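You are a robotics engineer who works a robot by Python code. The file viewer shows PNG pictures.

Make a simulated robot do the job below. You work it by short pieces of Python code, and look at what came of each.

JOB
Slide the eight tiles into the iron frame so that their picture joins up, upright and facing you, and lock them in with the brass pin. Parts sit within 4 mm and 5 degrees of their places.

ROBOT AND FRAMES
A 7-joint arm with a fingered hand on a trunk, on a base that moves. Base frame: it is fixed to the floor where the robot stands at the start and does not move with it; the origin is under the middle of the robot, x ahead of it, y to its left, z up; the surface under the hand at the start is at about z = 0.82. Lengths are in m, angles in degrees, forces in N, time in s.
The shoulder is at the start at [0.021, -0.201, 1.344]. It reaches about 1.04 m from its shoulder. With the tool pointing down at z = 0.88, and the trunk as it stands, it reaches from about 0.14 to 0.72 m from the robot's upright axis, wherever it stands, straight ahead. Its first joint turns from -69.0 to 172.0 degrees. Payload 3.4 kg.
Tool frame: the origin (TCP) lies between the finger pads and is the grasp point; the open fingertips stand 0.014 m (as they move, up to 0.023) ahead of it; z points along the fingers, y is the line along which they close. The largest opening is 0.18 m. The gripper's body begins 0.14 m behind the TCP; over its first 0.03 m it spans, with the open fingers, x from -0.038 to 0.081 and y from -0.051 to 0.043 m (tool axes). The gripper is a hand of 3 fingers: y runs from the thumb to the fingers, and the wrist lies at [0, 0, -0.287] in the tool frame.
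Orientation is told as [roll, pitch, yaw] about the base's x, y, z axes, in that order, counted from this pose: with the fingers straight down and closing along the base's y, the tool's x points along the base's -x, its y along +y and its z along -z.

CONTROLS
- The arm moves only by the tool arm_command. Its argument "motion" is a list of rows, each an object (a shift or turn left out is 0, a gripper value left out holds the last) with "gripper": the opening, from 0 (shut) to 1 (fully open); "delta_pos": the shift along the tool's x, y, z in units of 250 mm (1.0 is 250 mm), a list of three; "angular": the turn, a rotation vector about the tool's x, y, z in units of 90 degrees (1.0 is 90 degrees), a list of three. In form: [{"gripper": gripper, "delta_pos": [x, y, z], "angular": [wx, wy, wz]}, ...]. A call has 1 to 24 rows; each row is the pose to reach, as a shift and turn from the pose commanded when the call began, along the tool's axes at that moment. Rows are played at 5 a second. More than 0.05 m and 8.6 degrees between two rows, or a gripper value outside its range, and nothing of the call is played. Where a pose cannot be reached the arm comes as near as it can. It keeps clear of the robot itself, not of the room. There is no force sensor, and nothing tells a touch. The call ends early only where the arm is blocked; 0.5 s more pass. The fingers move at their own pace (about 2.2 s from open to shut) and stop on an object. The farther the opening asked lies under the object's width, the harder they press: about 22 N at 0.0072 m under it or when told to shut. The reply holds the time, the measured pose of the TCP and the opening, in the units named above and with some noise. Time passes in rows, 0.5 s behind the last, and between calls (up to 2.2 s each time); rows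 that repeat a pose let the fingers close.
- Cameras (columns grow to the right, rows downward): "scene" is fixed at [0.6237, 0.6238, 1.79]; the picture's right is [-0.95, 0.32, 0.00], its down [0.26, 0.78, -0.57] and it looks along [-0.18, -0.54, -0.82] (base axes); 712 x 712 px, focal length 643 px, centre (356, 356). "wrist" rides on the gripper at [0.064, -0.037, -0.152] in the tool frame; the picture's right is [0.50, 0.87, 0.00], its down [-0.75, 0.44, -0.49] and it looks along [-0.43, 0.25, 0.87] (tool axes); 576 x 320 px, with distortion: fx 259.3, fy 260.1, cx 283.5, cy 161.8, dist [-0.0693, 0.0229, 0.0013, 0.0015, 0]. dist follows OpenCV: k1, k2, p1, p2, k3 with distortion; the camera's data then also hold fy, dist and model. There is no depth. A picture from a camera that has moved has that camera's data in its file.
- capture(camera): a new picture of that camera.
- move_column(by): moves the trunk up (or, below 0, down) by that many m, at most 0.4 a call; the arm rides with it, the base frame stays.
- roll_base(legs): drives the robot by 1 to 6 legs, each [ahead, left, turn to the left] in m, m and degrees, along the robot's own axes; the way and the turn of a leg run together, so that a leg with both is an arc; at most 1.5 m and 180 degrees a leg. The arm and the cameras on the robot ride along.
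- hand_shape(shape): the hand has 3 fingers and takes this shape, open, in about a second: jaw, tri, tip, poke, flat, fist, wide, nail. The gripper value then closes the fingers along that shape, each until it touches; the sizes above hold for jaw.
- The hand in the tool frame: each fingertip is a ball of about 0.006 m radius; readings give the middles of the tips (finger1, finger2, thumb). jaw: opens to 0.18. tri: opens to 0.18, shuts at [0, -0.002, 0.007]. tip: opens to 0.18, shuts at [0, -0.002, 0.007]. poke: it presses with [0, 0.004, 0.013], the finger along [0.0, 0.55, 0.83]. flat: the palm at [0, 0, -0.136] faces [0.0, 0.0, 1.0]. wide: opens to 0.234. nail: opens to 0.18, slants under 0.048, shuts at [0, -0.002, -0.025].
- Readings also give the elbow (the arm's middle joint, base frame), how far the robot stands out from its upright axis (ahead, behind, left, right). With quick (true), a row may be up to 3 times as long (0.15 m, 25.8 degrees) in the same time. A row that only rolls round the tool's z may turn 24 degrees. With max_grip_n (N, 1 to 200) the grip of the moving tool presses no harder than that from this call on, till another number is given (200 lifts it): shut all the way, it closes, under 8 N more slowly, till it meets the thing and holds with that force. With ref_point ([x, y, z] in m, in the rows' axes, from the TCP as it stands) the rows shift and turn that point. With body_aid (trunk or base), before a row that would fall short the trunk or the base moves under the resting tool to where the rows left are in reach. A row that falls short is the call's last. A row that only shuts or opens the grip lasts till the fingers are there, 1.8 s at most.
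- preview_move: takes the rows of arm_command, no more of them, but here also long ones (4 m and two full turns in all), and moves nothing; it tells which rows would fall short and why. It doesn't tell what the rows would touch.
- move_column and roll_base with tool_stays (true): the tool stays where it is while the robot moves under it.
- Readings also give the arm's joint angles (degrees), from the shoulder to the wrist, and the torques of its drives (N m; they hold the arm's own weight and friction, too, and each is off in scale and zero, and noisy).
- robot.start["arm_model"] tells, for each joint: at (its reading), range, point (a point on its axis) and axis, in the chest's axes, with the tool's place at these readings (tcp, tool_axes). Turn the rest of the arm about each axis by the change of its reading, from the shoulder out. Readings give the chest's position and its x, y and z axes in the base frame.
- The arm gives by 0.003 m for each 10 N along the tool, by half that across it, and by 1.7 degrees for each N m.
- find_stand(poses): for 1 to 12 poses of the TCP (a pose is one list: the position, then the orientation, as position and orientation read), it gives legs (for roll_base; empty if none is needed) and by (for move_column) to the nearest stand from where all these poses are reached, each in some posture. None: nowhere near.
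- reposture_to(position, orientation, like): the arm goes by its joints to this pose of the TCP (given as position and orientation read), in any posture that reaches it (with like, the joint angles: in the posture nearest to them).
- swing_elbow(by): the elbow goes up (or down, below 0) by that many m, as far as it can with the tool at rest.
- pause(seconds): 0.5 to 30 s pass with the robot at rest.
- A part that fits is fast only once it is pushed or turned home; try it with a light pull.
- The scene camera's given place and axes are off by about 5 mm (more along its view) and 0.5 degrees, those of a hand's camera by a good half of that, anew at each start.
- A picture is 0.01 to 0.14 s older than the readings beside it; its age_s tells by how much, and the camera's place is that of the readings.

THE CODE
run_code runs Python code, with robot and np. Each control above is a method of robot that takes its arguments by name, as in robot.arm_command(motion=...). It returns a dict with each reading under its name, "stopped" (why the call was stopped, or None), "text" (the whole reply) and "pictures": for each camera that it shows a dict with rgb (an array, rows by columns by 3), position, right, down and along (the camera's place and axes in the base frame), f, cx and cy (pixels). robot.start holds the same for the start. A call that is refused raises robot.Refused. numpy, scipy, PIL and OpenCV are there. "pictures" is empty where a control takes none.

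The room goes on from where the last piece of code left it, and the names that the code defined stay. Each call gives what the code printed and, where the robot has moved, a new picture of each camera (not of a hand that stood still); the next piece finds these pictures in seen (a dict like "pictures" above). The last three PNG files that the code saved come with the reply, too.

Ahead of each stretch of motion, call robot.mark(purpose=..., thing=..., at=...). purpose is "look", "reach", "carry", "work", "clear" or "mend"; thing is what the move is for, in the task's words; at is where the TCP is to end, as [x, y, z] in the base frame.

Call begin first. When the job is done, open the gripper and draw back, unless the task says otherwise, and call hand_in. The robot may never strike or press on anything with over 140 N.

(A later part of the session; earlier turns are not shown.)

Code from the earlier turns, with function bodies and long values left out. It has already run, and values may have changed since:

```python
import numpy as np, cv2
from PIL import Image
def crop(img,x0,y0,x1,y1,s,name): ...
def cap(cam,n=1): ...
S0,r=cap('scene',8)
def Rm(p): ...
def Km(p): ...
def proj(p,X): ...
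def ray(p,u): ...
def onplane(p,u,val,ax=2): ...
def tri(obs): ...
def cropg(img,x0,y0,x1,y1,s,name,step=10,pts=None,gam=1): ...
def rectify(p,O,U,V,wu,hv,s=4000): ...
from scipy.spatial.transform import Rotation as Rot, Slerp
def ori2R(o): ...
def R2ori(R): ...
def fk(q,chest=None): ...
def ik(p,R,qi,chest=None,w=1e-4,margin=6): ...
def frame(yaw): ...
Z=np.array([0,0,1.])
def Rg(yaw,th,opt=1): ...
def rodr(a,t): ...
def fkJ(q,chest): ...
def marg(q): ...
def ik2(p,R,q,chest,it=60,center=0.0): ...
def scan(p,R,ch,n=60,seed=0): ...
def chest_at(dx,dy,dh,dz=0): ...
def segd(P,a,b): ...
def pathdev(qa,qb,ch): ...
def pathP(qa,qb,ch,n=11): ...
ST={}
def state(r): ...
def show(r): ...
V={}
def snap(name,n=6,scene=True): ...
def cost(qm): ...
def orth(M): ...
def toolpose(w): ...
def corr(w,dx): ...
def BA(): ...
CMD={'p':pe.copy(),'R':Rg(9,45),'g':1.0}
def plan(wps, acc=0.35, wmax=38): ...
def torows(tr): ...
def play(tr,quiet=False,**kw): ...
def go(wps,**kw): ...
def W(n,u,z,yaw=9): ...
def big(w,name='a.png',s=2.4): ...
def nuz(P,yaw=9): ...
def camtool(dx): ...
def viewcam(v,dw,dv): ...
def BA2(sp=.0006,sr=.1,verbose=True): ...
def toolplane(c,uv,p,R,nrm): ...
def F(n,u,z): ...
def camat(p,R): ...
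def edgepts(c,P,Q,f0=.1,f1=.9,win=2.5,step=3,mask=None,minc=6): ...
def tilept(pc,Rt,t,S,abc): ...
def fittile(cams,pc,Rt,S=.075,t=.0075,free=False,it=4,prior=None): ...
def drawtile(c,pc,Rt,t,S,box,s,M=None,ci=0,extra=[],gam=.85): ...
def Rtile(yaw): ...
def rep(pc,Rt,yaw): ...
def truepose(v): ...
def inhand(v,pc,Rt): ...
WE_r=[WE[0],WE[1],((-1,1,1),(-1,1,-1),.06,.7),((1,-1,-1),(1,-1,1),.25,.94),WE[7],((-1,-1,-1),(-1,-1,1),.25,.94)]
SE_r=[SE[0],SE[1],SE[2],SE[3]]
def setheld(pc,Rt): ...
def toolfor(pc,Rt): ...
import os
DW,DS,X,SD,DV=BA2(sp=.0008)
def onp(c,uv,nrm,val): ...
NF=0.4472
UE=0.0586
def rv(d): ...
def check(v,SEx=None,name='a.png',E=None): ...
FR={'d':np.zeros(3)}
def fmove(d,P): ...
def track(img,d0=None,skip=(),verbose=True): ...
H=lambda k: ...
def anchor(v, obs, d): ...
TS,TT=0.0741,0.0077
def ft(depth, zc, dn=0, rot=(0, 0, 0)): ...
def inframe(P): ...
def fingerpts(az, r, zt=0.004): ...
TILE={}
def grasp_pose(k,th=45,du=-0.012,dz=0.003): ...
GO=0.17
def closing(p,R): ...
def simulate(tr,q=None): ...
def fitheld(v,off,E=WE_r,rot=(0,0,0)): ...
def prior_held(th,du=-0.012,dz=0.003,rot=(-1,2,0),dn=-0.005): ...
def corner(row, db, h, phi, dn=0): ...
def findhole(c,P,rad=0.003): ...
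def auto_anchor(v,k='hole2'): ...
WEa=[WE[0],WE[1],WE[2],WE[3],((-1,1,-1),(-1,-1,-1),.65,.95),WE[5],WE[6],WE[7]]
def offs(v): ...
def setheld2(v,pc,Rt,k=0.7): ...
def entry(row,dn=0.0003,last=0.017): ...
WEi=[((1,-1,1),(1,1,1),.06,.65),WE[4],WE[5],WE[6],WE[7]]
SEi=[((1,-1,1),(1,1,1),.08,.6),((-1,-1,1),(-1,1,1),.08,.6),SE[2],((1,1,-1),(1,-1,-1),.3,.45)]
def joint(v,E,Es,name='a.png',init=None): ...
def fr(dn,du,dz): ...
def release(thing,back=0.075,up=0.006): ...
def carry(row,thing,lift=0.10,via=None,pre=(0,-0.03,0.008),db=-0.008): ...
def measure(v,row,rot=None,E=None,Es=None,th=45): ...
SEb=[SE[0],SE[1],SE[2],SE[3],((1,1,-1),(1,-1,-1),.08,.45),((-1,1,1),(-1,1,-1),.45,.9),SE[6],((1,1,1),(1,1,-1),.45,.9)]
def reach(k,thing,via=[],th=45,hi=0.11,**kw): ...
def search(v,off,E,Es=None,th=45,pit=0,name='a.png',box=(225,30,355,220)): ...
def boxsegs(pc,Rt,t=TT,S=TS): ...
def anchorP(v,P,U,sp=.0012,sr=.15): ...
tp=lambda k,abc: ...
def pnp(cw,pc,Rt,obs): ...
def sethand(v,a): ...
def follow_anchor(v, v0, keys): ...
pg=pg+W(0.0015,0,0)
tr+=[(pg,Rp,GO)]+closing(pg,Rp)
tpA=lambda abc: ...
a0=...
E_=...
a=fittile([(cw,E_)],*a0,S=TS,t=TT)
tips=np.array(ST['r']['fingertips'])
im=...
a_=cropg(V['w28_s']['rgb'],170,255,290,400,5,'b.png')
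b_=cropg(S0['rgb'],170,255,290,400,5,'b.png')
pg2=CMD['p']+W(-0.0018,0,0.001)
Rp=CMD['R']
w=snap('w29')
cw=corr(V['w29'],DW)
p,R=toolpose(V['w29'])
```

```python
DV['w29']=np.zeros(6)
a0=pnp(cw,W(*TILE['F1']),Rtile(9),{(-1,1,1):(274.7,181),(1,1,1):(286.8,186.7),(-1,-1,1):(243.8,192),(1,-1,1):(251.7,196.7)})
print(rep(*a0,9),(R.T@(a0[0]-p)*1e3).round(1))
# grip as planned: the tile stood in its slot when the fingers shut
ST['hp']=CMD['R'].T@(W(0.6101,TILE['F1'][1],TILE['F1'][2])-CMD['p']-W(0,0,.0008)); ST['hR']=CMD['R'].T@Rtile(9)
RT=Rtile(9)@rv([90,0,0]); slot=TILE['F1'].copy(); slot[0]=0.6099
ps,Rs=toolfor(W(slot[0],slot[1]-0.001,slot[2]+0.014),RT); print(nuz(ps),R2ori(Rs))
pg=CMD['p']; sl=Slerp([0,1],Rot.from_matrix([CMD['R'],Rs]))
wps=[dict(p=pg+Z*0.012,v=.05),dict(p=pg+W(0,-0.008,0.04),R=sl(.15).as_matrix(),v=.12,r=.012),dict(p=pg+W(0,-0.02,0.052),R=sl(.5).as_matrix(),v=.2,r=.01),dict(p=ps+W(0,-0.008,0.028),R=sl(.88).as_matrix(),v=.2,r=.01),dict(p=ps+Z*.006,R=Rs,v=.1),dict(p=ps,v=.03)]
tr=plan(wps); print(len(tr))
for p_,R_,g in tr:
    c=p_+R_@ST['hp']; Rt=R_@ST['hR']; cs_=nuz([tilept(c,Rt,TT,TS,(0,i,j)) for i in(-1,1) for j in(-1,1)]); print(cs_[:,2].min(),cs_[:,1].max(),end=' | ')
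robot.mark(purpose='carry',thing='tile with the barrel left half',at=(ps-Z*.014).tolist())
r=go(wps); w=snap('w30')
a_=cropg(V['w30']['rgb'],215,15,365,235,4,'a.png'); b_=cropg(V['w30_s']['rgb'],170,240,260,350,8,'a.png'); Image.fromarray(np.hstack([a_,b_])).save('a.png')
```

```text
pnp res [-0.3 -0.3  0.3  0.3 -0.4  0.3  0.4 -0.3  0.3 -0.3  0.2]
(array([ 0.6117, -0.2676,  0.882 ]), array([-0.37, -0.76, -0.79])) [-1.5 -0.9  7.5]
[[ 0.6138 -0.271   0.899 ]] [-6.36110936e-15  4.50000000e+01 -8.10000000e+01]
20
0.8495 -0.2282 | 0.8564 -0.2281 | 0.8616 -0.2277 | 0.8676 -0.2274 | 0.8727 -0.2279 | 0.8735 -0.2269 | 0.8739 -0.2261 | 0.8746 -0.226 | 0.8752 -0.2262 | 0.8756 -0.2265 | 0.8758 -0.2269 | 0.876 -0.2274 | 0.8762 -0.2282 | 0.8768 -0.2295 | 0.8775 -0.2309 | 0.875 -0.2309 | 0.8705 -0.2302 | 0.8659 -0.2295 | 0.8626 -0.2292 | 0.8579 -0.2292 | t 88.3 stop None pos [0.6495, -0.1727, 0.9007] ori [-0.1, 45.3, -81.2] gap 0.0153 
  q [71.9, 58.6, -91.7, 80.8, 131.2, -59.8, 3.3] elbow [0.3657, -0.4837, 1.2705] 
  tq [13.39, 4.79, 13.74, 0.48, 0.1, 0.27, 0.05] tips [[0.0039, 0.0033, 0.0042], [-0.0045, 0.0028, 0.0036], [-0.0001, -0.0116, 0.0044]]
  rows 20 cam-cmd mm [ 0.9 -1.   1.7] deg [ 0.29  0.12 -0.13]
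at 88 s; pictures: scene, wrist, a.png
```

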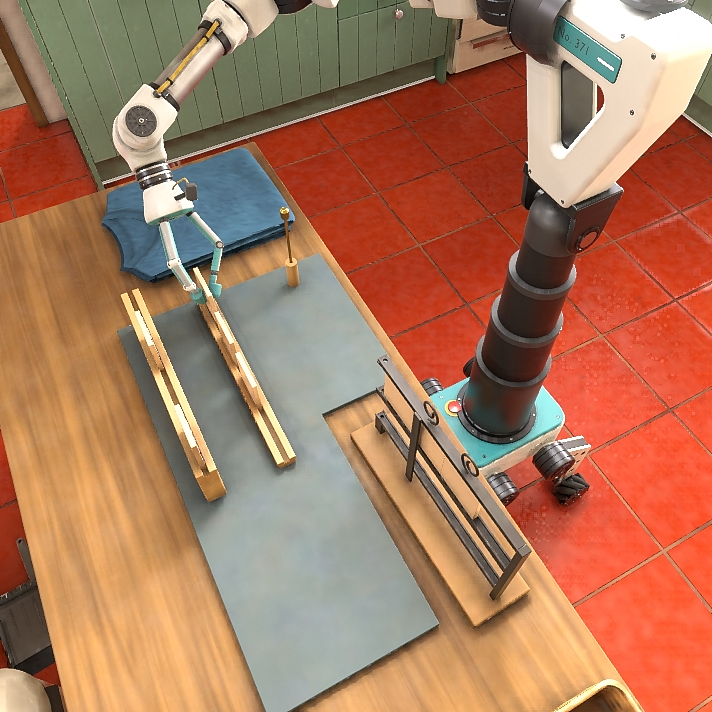

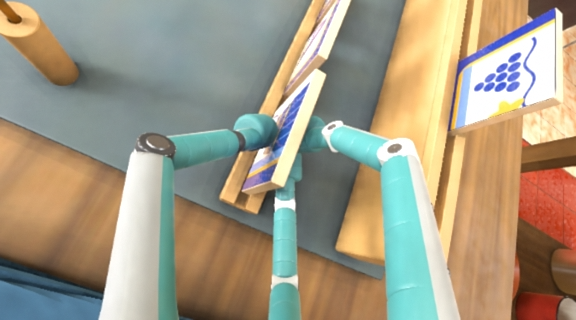

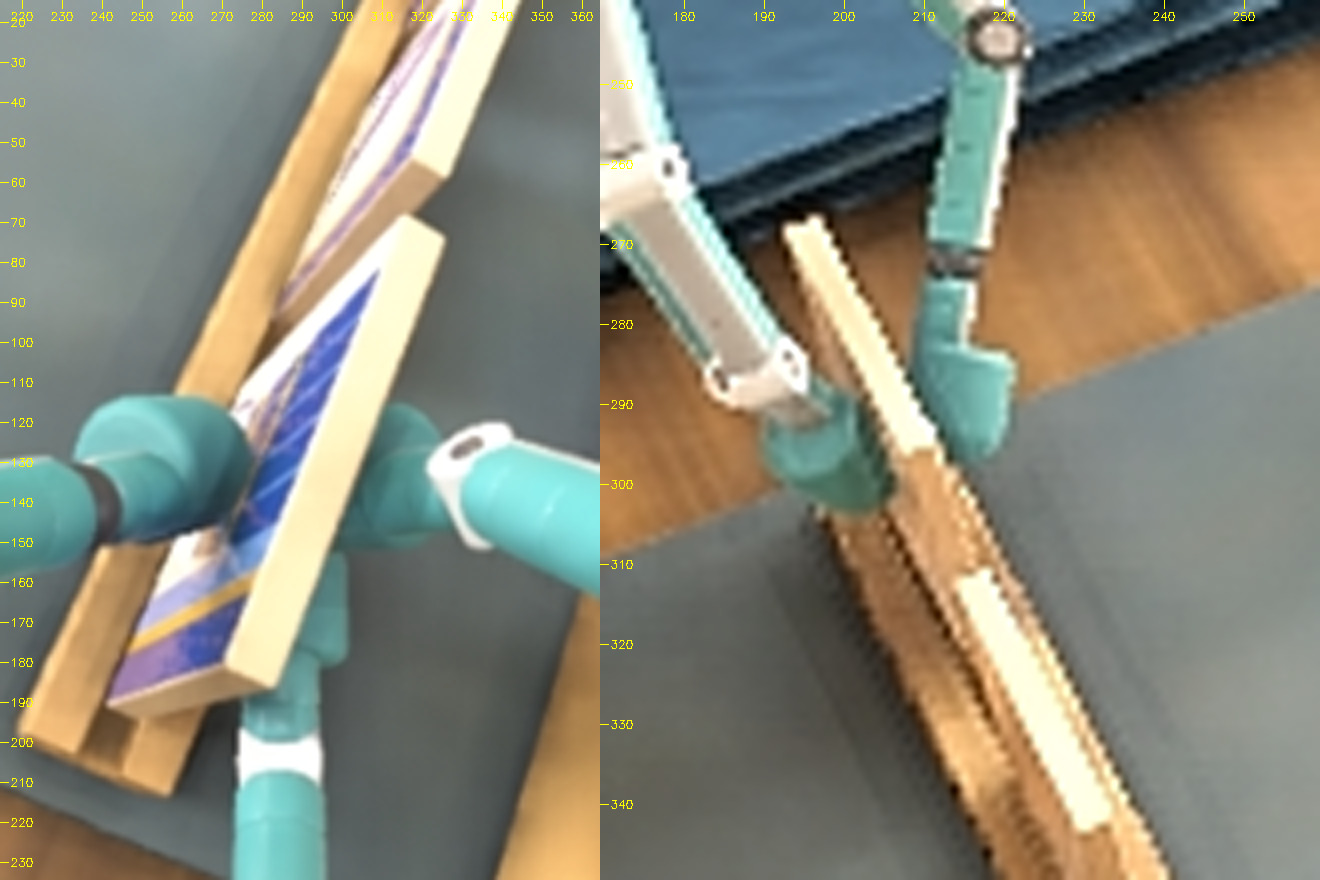

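```python
cropg(V['w30']['rgb'],210,165,300,225,12,'b.png',step=5)
anchorP('w30',[X['rf_bta'],tpA((1,-1,1)),tpA((-1,-1,1))],[(257.5,214),(326.3,58.7),(317.3,53.7)],sp=.0008,sr=.1)
cw=viewcam('w30',DW,DV['w30']); print(nuz(onplane(cw,[(218.5,197.5),(234,203.5),(245.5,208.7),(257.5,214),(283.5,91)],0.852)))
a=search('w30',[-0.0045,0.003,-0.003],WEa[:3]+WEa[4:]+[((-1,-1,-1),(-1,-1,1),.1,.9)],SE_r)
print('bottom',nuz([tilept(*a[:4],(0,1,-1)),tilept(*a[:4],(0,-1,-1))]),offs('w30'))
```

```text
w30 anchor nuz [ 0.1 -0.8 -0.3] [-0.01  0.   -0.01] [-0.1  0.1  0.1  0.5 -0.1 -0.4]
[[ 0.5922 -0.3157  0.852 ]
 [ 0.6052 -0.3151  0.852 ]
 [ 0.6153 -0.3152  0.852 ]
 [ 0.6261 -0.3153  0.852 ]
 [ 0.6048 -0.2039  0.852 ]]
w30 wrist (array([-4.4,  4.1, -4.2]), array([0.95, 0.18, 0.57])) 0.14
   joint (array([-4.2,  4.4, -4.7]), array([1.09, 0.31, 0.7 ])) 0.24
   world (array([ 0.6091, -0.2676,  0.8961]), array([1.31, 0.43, 0.67]))
bottom [[ 0.6084 -0.2297  0.8599]
 [ 0.6093 -0.3038  0.8582]] (array([-0.5, -0.9,  1.7]), array([ 0.22,  0.11, -0.04]))
at 88 s; pictures: b.png, a.png
```

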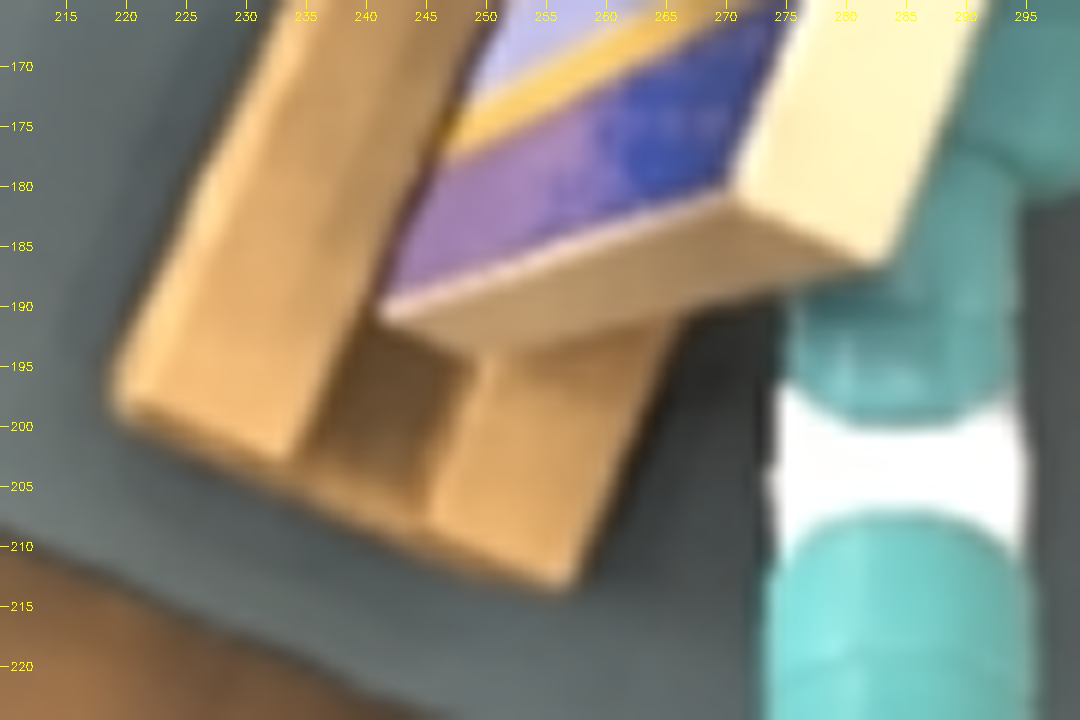

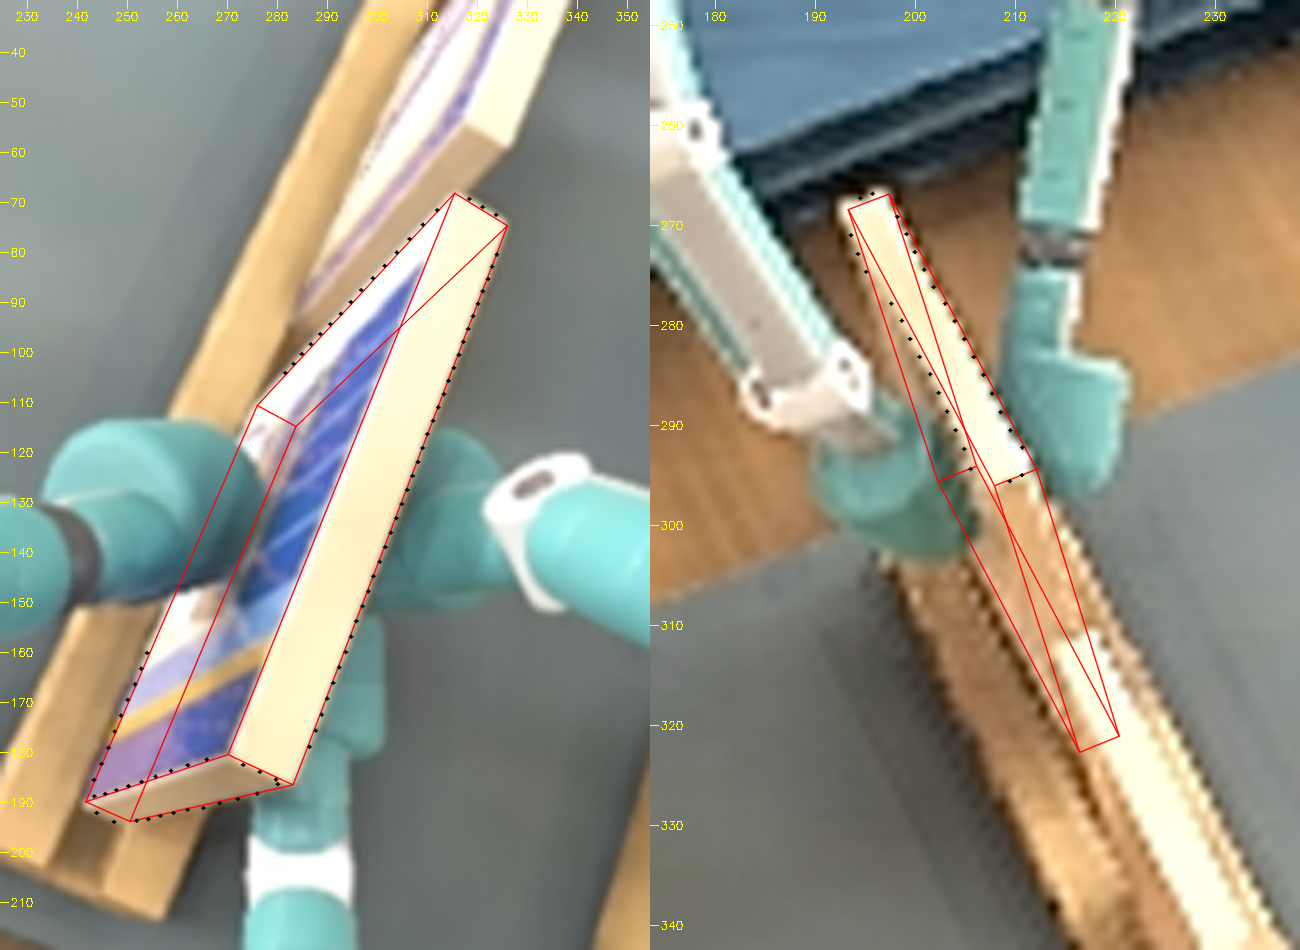

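```python
sethand('w30',a)
ps,Rs=toolfor(W(0.6104,-0.267,0.8815),Rtile(9)); print(nuz(ps),R2ori(Rs))
r=go([dict(p=ps+Z*.0105,R=Rs,v=.015),dict(p=ps,v=.02)],quiet=True); w=snap('w31')
DV['w31']=DV['w30']; follow_anchor('w31','w30',[X['rf_bta'],tpA((1,-1,1)),tpA((-1,-1,1)),W(0.6052,-0.3151,0.852)])
a=search('w31',[-0.0045,0.004,-0.0045],WE_r,SE_r); print(offs('w31'))
```

```text
[[ 0.615  -0.2705  0.8845]] [  0.6042454   43.68726563 -81.24283481]
  rows 6 cam-cmd mm [-0.3 -0.5 -0.1] deg [ 0.28  0.26 -0.05]
    0.99 [1.3 1. ]
    1.0 [1.2 1.8]
    0.91 [0.7 2.2]
    0.95 [1.  0.8]
w31 anchor nuz [-1.1 -0.5  0.3] [-0.01  0.01  0.  ] [-0.3 -0.  -0.3  0.1  0.3 -0.2  0.2  0.2]
w31 wrist (array([-3.6,  3.9, -3.9]), array([1.11, 0.86, 0.48])) 0.12
   joint (array([-3. ,  4.7, -5. ]), array([1.64, 0.46, 0.89])) 0.2
   world (array([ 0.611 , -0.2666,  0.8809]), array([0.69, 0.2 , 0.16]))
(array([-1.1, -0.7,  1.5]), array([ 0.37,  0.16, -0.07]))
at 90 s; pictures: scene, wrist, a.png
```

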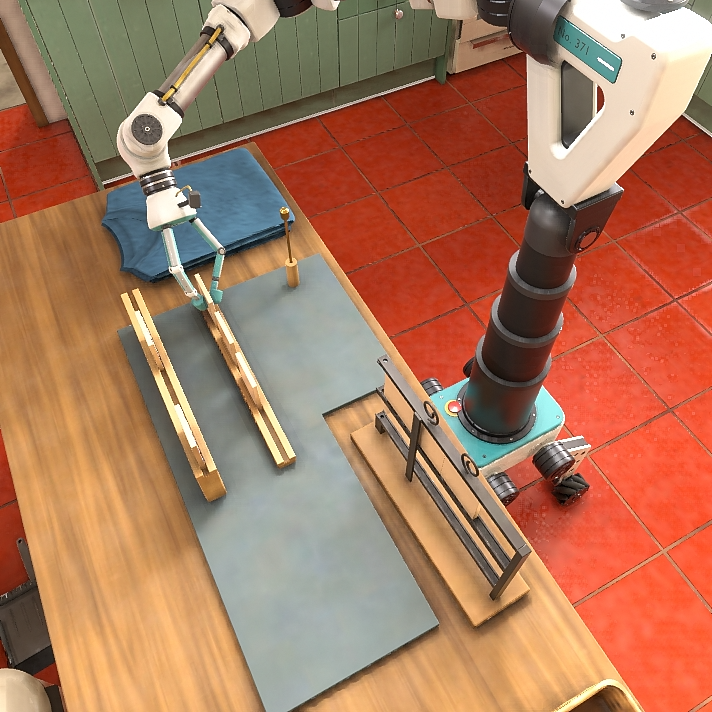

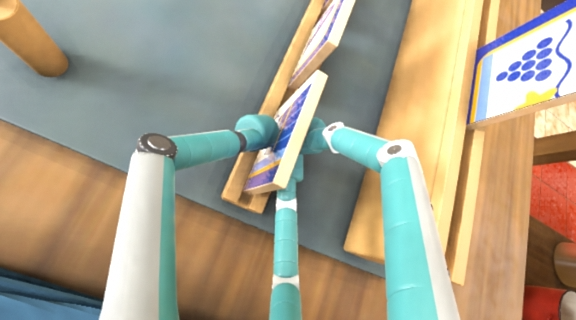

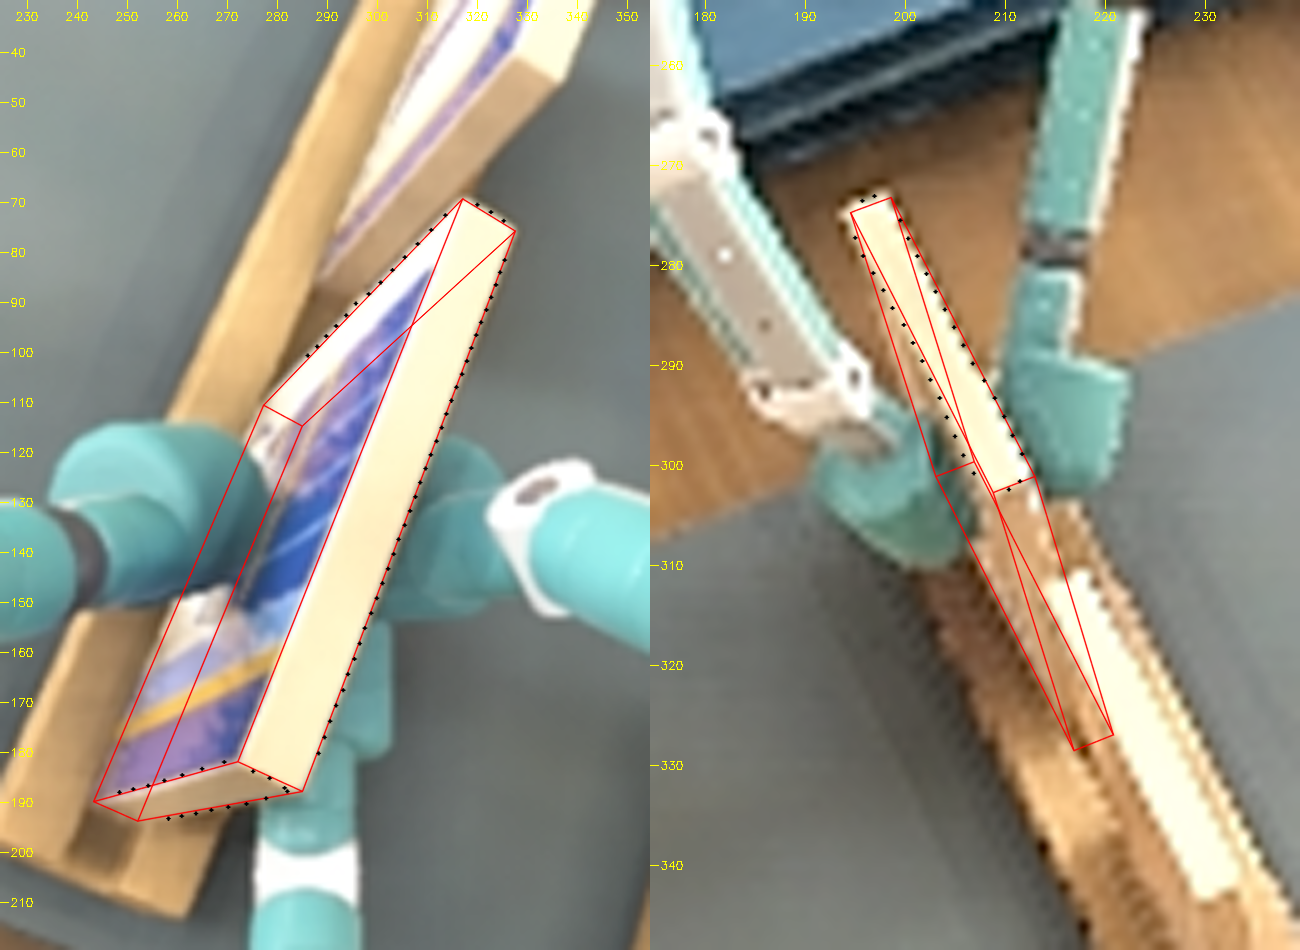

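```python
TILE['F1']=np.array([0.6103,-0.2668,0.8812])
robot.mark(purpose='clear',thing='tile with the barrel left half',at=CMD['p'].tolist())
play([(CMD['p'],CMD['R'],0.19)],quiet=True)
pg,Rp=grasp_pose('A2',45,du=-0.011,dz=0.004); pg=pg+W(-0.0003,0,0)
robot.mark(purpose='reach',thing='tile with the last A',at=pg.tolist())
tr=plan([dict(p=CMD['p']+W(0,0.04,0.008),R=Rp,v=.1,r=.03),dict(p=pg,g=GO,v=.08)]); tr+=[(pg,Rp,GO)]+closing(pg,Rp)
r=play(tr); w=snap('w32')
a=search('w32',[-0.004,0.011,-0.003],WE_r,SE_r)
cs=corr(V['w32_s'],DS); 
def fp(dn,dep,z): return fmove(FR['d'],F(NF+dn,UE+dep,z))[0]
exs=[(fp(0.004,d_,0.968),fp(0.004,d_,1.03)) for d_ in (0.0145,0.0886,0.1627,0.2368,0.3134)]
im=drawtile(cs,None,None,0,0,(370,350,540,600),5,extra=exs); os.remove('tmp.png'); Image.fromarray(im).save('b.png')
```

```text
rows 1 cam-cmd mm [-0.3 -0.3  0.1] deg [ 0.2   0.11 -0.19]
t 94.3 stop None pos [0.6349, -0.0814, 0.8846] ori [-0.2, 45.0, -81.1] gap 0.018 
  q [71.8, 53.5, -94.5, 88.1, 125.6, -49.9, 13.3] elbow [0.39, -0.4552, 1.2618] 
  tq [14.18, 3.76, 13.53, 0.85, -0.01, 0.49, 0.1] tips [[0.0037, 0.0043, 0.0035], [-0.0038, 0.0048, 0.0032], [0.0, -0.0102, 0.0043]]
  rows 11 cam-cmd mm [0.5 1.2 0. ] deg [-0.02  0.14  0.04]
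w32 wrist (array([-2.8, 10.4, -3.2]), array([ 0.68, -0.19, -0.01])) 0.16
   joint (array([-2.2, 11.2, -4.2]), array([ 1.19, -0.54,  0.28])) 0.17
   world (array([ 0.6109, -0.1698,  0.8798]), array([ 1.09, -0.31,  0.16]))
at 94 s; pictures: scene, wrist, a.png, b.png
```

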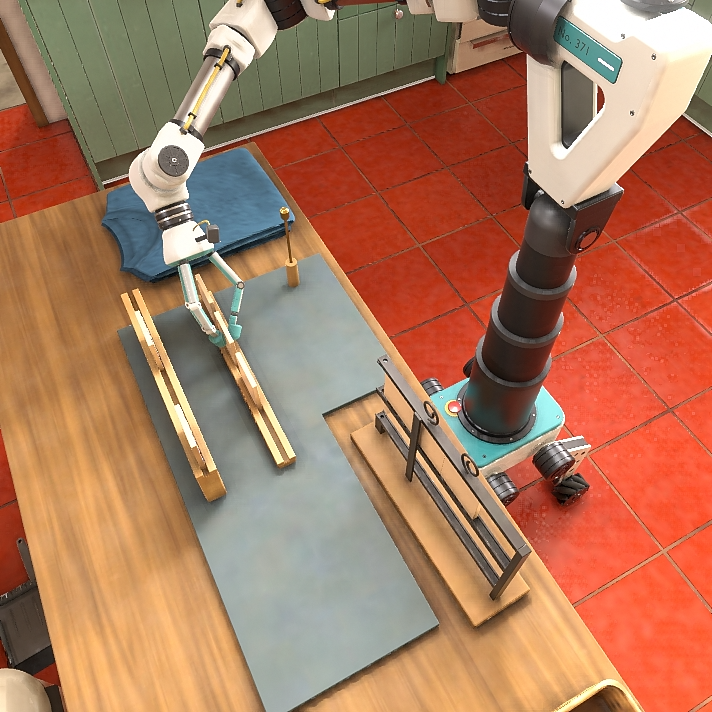

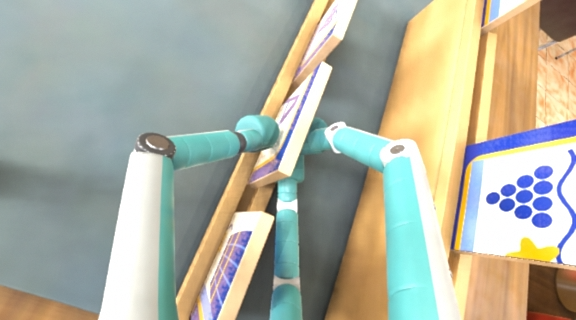

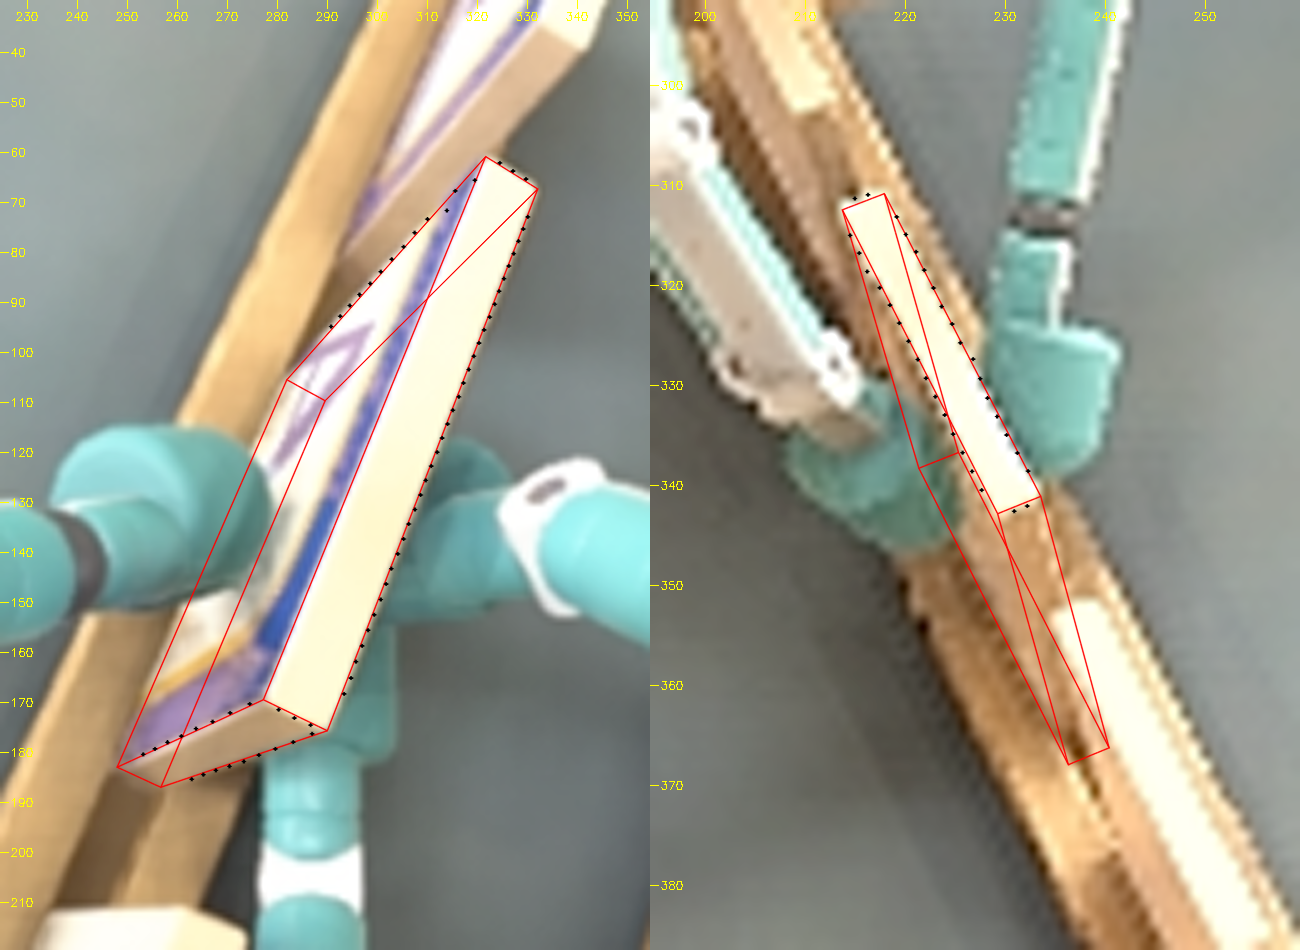

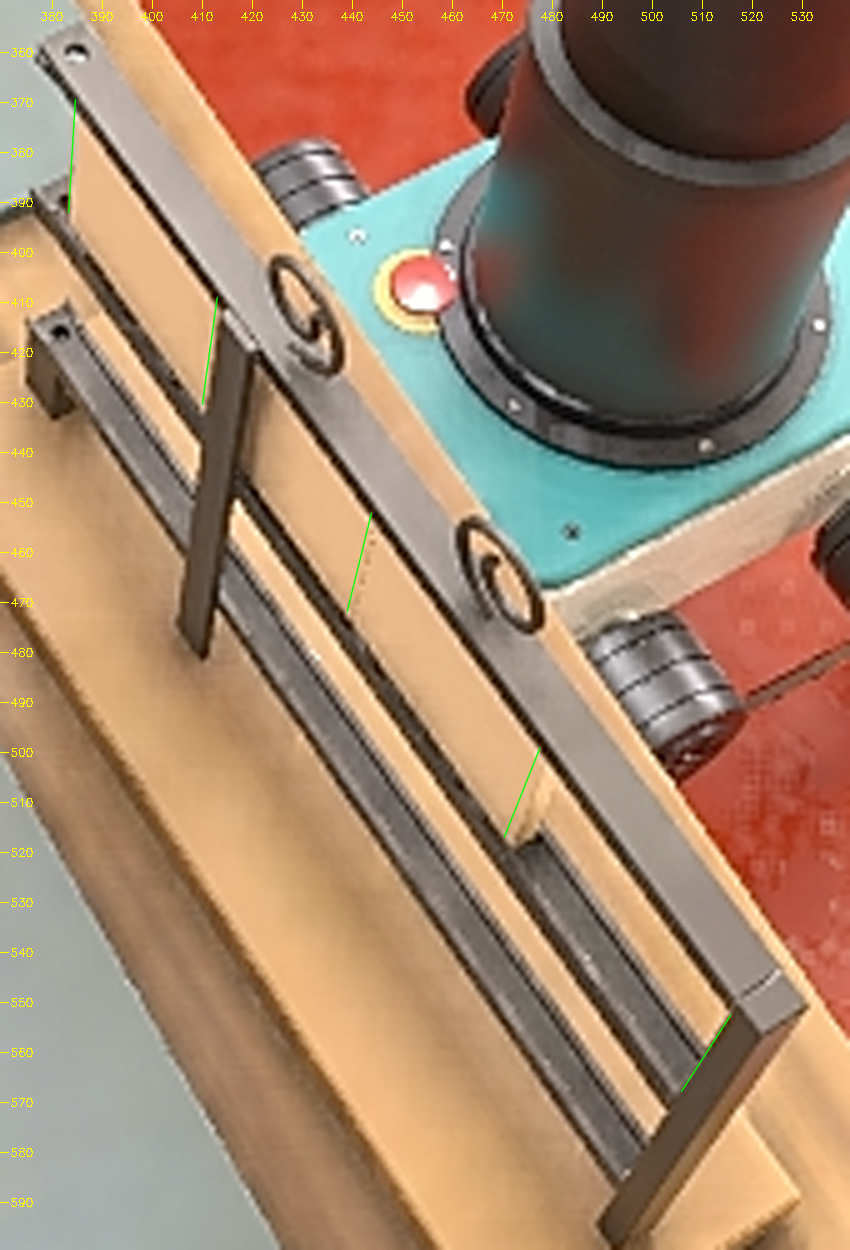

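```python
prior_held(45,dz=0.0035,du=-0.0105,rot=(0,0.5,0),dn=-0.0045)
r=carry('U','tile with the last A',lift=0.095,pre=(0.004,-0.035,0.008))
b=measure('w33','U',Es=SEb)
```

```text
t 98.3 stop None pos [0.4449, 0.0909, 1.0003] ori [0.7, 50.4, -78.3] gap 0.0177 
  q [83.7, 54.5, -108.4, 132.7, 87.1, -26.9, 68.2] elbow [0.3938, -0.4586, 1.3065] 
  tq [11.54, 0.12, 12.42, 1.58, -0.84, 1.28, 0.13] tips [[0.0037, 0.0043, 0.0035], [-0.0041, 0.0049, 0.0039], [0.0, -0.0102, 0.0043]]
  rows 17 cam-cmd mm [ 1.3 -1.8  1.2] deg [ 0.38  0.13 -0.12]
frame [1.23 5.77 0.23]
hole [337.5  32.7] 5.64
w33 anchor [-0.4  0.3  0.3] [-0. -0.]
w33 wrist (array([-3. ,  9.8, -2.6]), array([-0.38,  0.02, -0.2 ])) 0.16 
   joint (array([-2.9, 10.1, -3. ]), array([-0.31, -0.02, -0.18])) rot [ 4.9  -0.42 -0.23] 0.16 [0.17 0.11]
   (dn,depth,z) lead top/bot, centre [[1.8, -16.9, 1039.2], [2.3, -10.6, 965.4], [1.9, -50.7, 999.1]] tool-cmd (array([ 0.3, -2.2,  2.1]), array([ 0.21,  0.09, -0.01]))
at 98 s; pictures: scene, wrist, a.png
```

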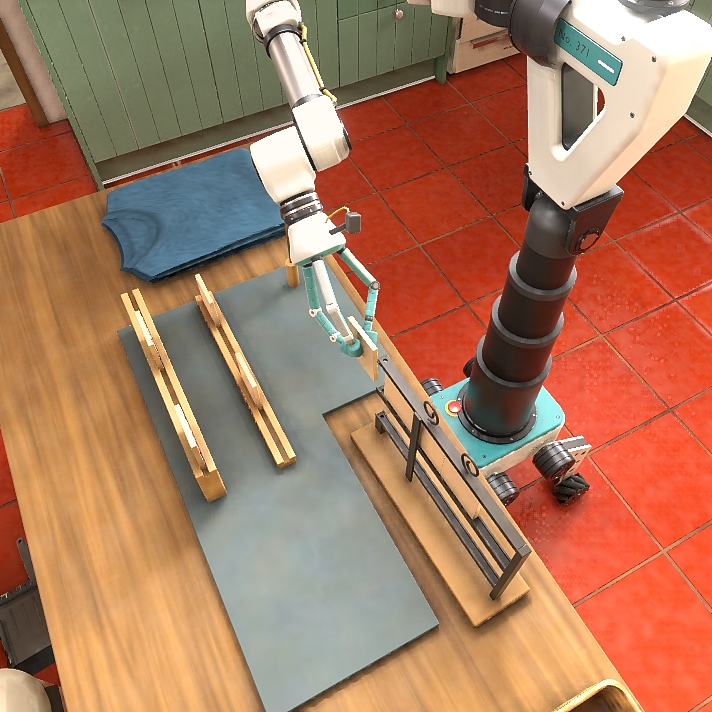

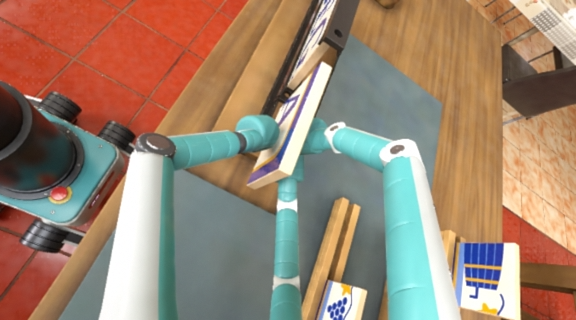

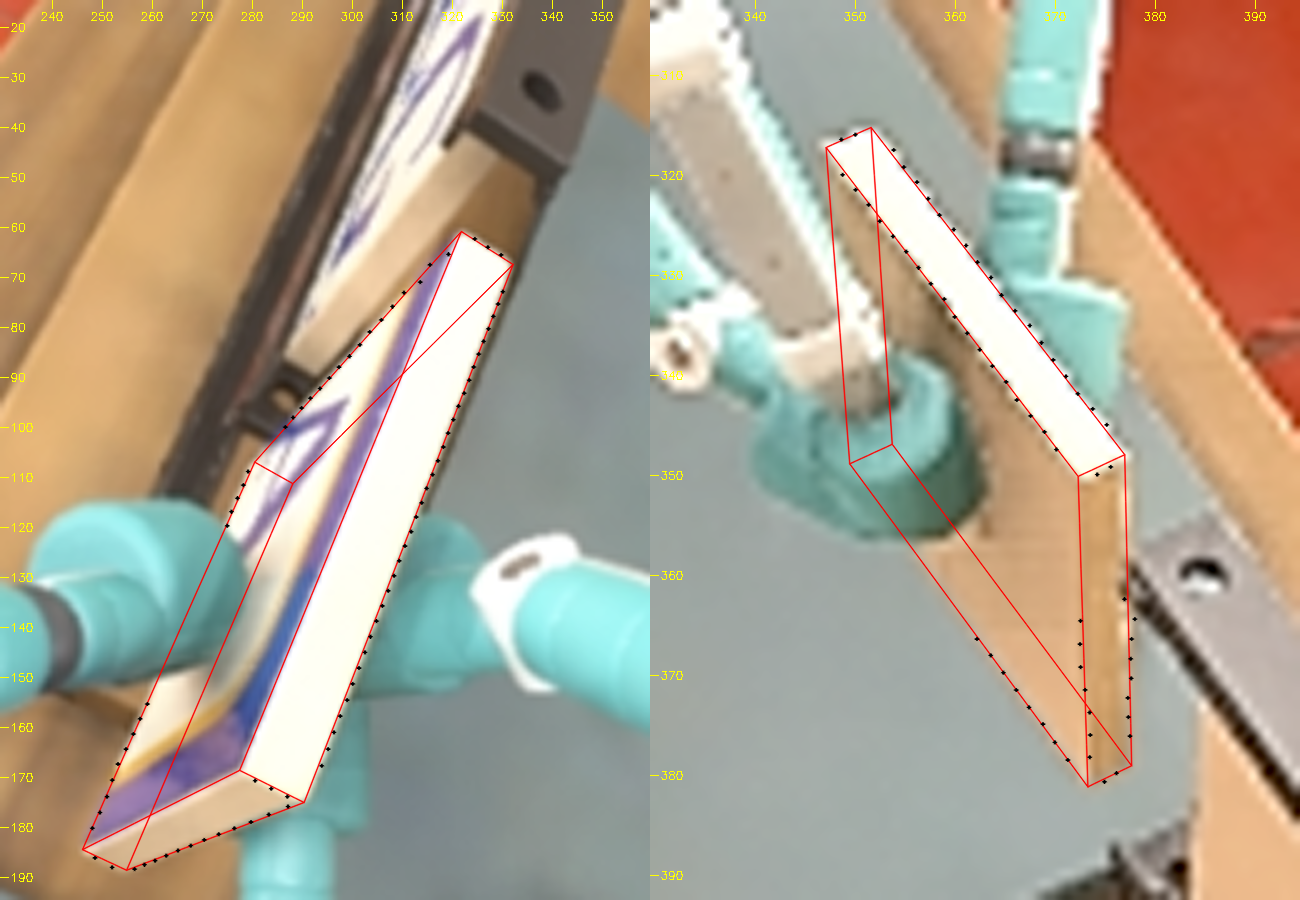

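```python
def enter(v,v2,row,b,thing,k=0.4,dn=0.0):
    setheld2(v,b[0],b[1],k=k)
    wps=entry(row,dn=dn); wps[0]['p']=toolfor(*corner(row,-0.004,0.0017,5.2,dn))[0]; wps[0]['v']=.018
    robot.mark(purpose='work',thing=thing,at=toolfor(*corner(row,0.089,0,0))[0].tolist())
    go(wps,quiet=True); snap(v2); d=track(V[v2+'_s']['rgb'],skip=(0,) if row=='U' else (0,1,8)); FR['d']=d; auto_anchor(v2,'hole2' if row=='U' else 'hole1')
    return joint(v2,WEi,SEi)
b=enter('w33','w34','U',b,'tile with the last A')
```

```text
rows 10 cam-cmd mm [-0.2 -1.5  1.4] deg [ 0.09  0.1  -0.03]
frame moved mm [1.2 5.8] deg 0.22 res {1: [0.0, 0.1], 2: [0.2, 0.1], 3: [0.0, -0.2], 4: [-0.2, -0.0], 5: [0.0, 0.1], 6: [0.0, -0.0], 7: [-0.2, -0.0], 8: [0.0, -0.2], 9: [0.0, 0.1], 10: [0.0, -0.0]}
hole [329.1  67.4] 5.72
w34 anchor [-0.2 -0.2 -0.3] [-0.  0.]
w34 wrist (array([-1.6, 10.9, -7.6]), array([-1.55,  0.65, -0.66])) 0.13 
   joint (array([-2.8,  9.7, -2.7]), array([-1.08,  0.19, -0.44])) rot [ 0.61  0.2  -0.37] 0.12 [0.06 0.15]
   (dn,depth,z) lead top/bot, centre [[0.3, 14.9, 1036.9], [0.0, 15.7, 962.8], [-0.1, -21.7, 999.5]] tool-cmd (array([ 0.2, -1.6,  2. ]), array([ 0.09,  0.08, -0.14]))
at 101 s; pictures: scene, wrist, a.png
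```

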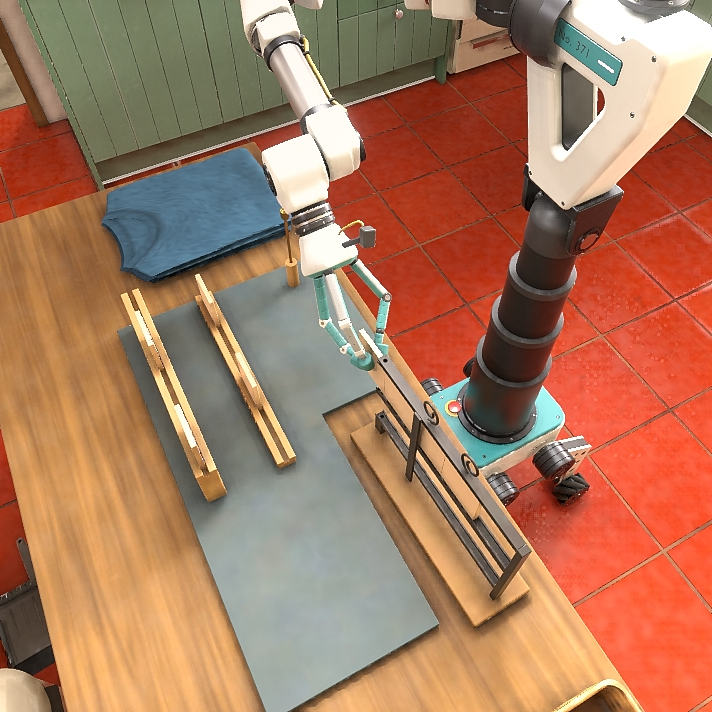

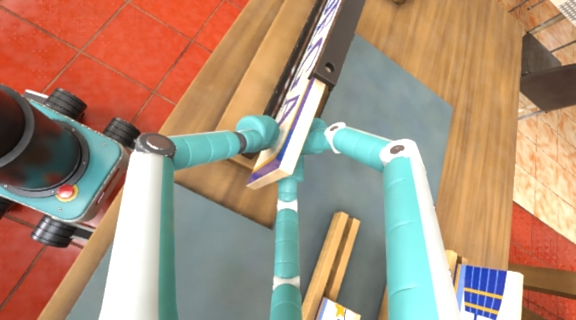

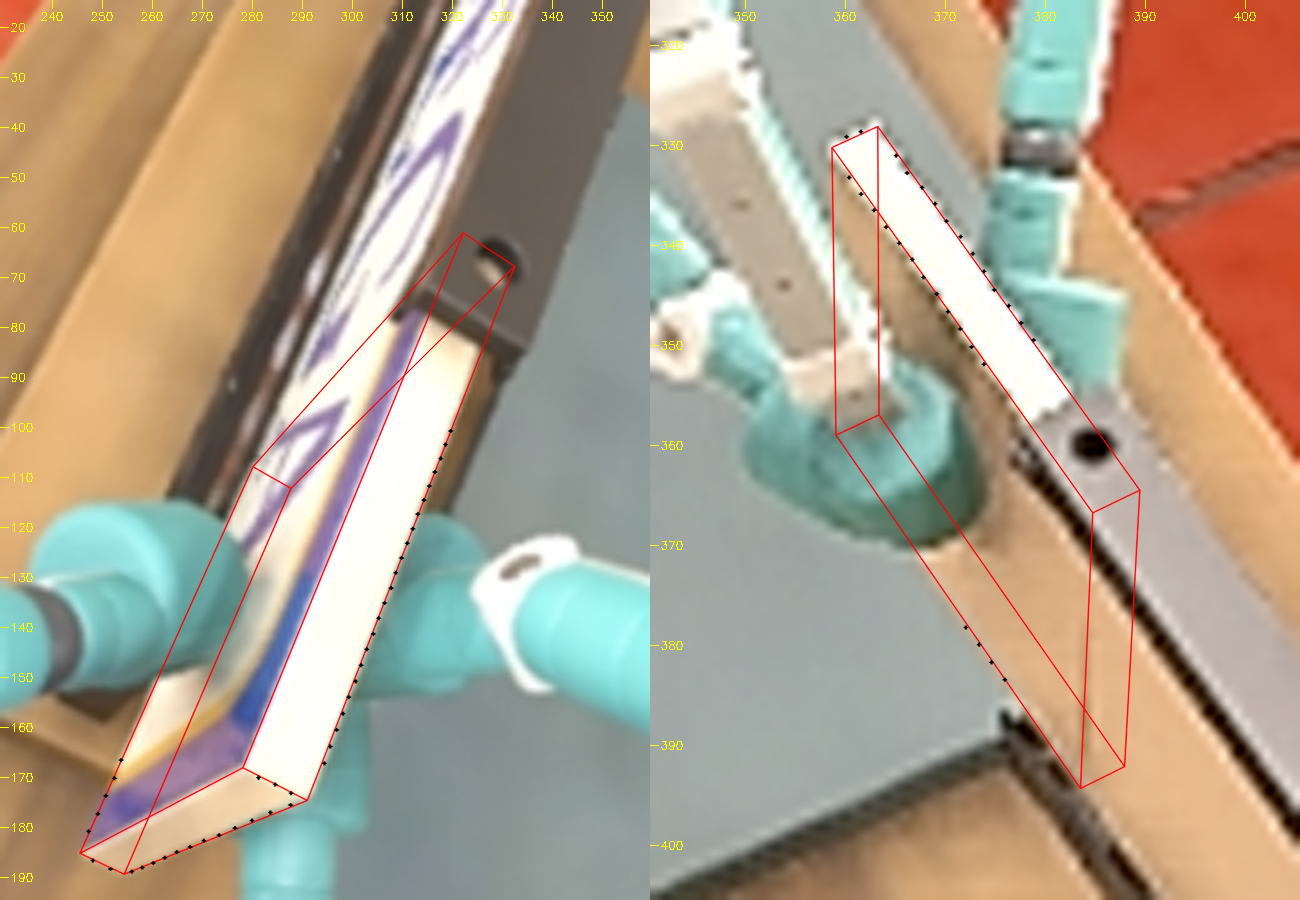

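```python
setheld2('w34',b[0],b[1],k=0.2)
p1,R1=toolfor(*corner('U',0.03,0.0005,0.1)); p2,R2=toolfor(*corner('U',0.081,0.0005,0.0,-0.0002)); p3,R3=toolfor(*corner('U',0.0895,0.0005,0.0,-0.0002))
r=go([dict(p=p1,R=R1,v=.04),dict(p=p2,R=R2,v=.06),dict(p=p3,R=R3,v=.015)],quiet=True); w=snap('w35'); d=track(V['w35_s']['rgb']); FR['d']=d
auto_anchor('w35'); print(offs('w35')); cw=viewcam('w35',DW,DV['w35']); p,R=truepose('w35')
print('held tile centre',inframe(p+R@ST['tp']))
a_=cropg(V['w35']['rgb'],215,140,335,225,8,'a.png',gam=.7,pts=proj(cw,[H('hole1'),H('hole2'),fp(-.004,.0144,.9625),fp(.004,.0144,.9625)]))
cs=corr(V['w35_s'],DS); exs=[(fp(0.004,d_,0.968),fp(0.004,d_,1.03)) for d_ in (0.089,0.164,0.239,0.314)]
im=drawtile(cs,None,None,0,0,(400,400,540,600),5,extra=exs); os.remove('tmp.png'); Image.fromarray(im).save('b.png')
```

```text
rows 10 cam-cmd mm [ 0.2 -2.4  0.2] deg [0.08 0.15 0.06]
frame moved mm [1.2 5.8] deg 0.21 res {0: [0.0, 0.0], 1: [0.0, 0.2], 2: [0.0, 0.2], 3: [-0.2, -0.2], 4: [-0.0, -0.2], 5: [-0.0, 0.0], 6: [-0.0, 0.0], 7: [0.0, 0.0], 8: [0.2, 0.0], 9: [0.0, 0.0], 10: [0.0, 0.0]}
hole [286.7 181. ] 4.41
w35 anchor [0.1 0.6 0.2] [ 0. -0.]
(array([-0.5, -2.7,  1.3]), array([-0.01,  0.15,  0.01]))
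held tile centre [[ -1.   51.  999.4]]
at 103 s; pictures: scene, wrist, a.png, b.png
```

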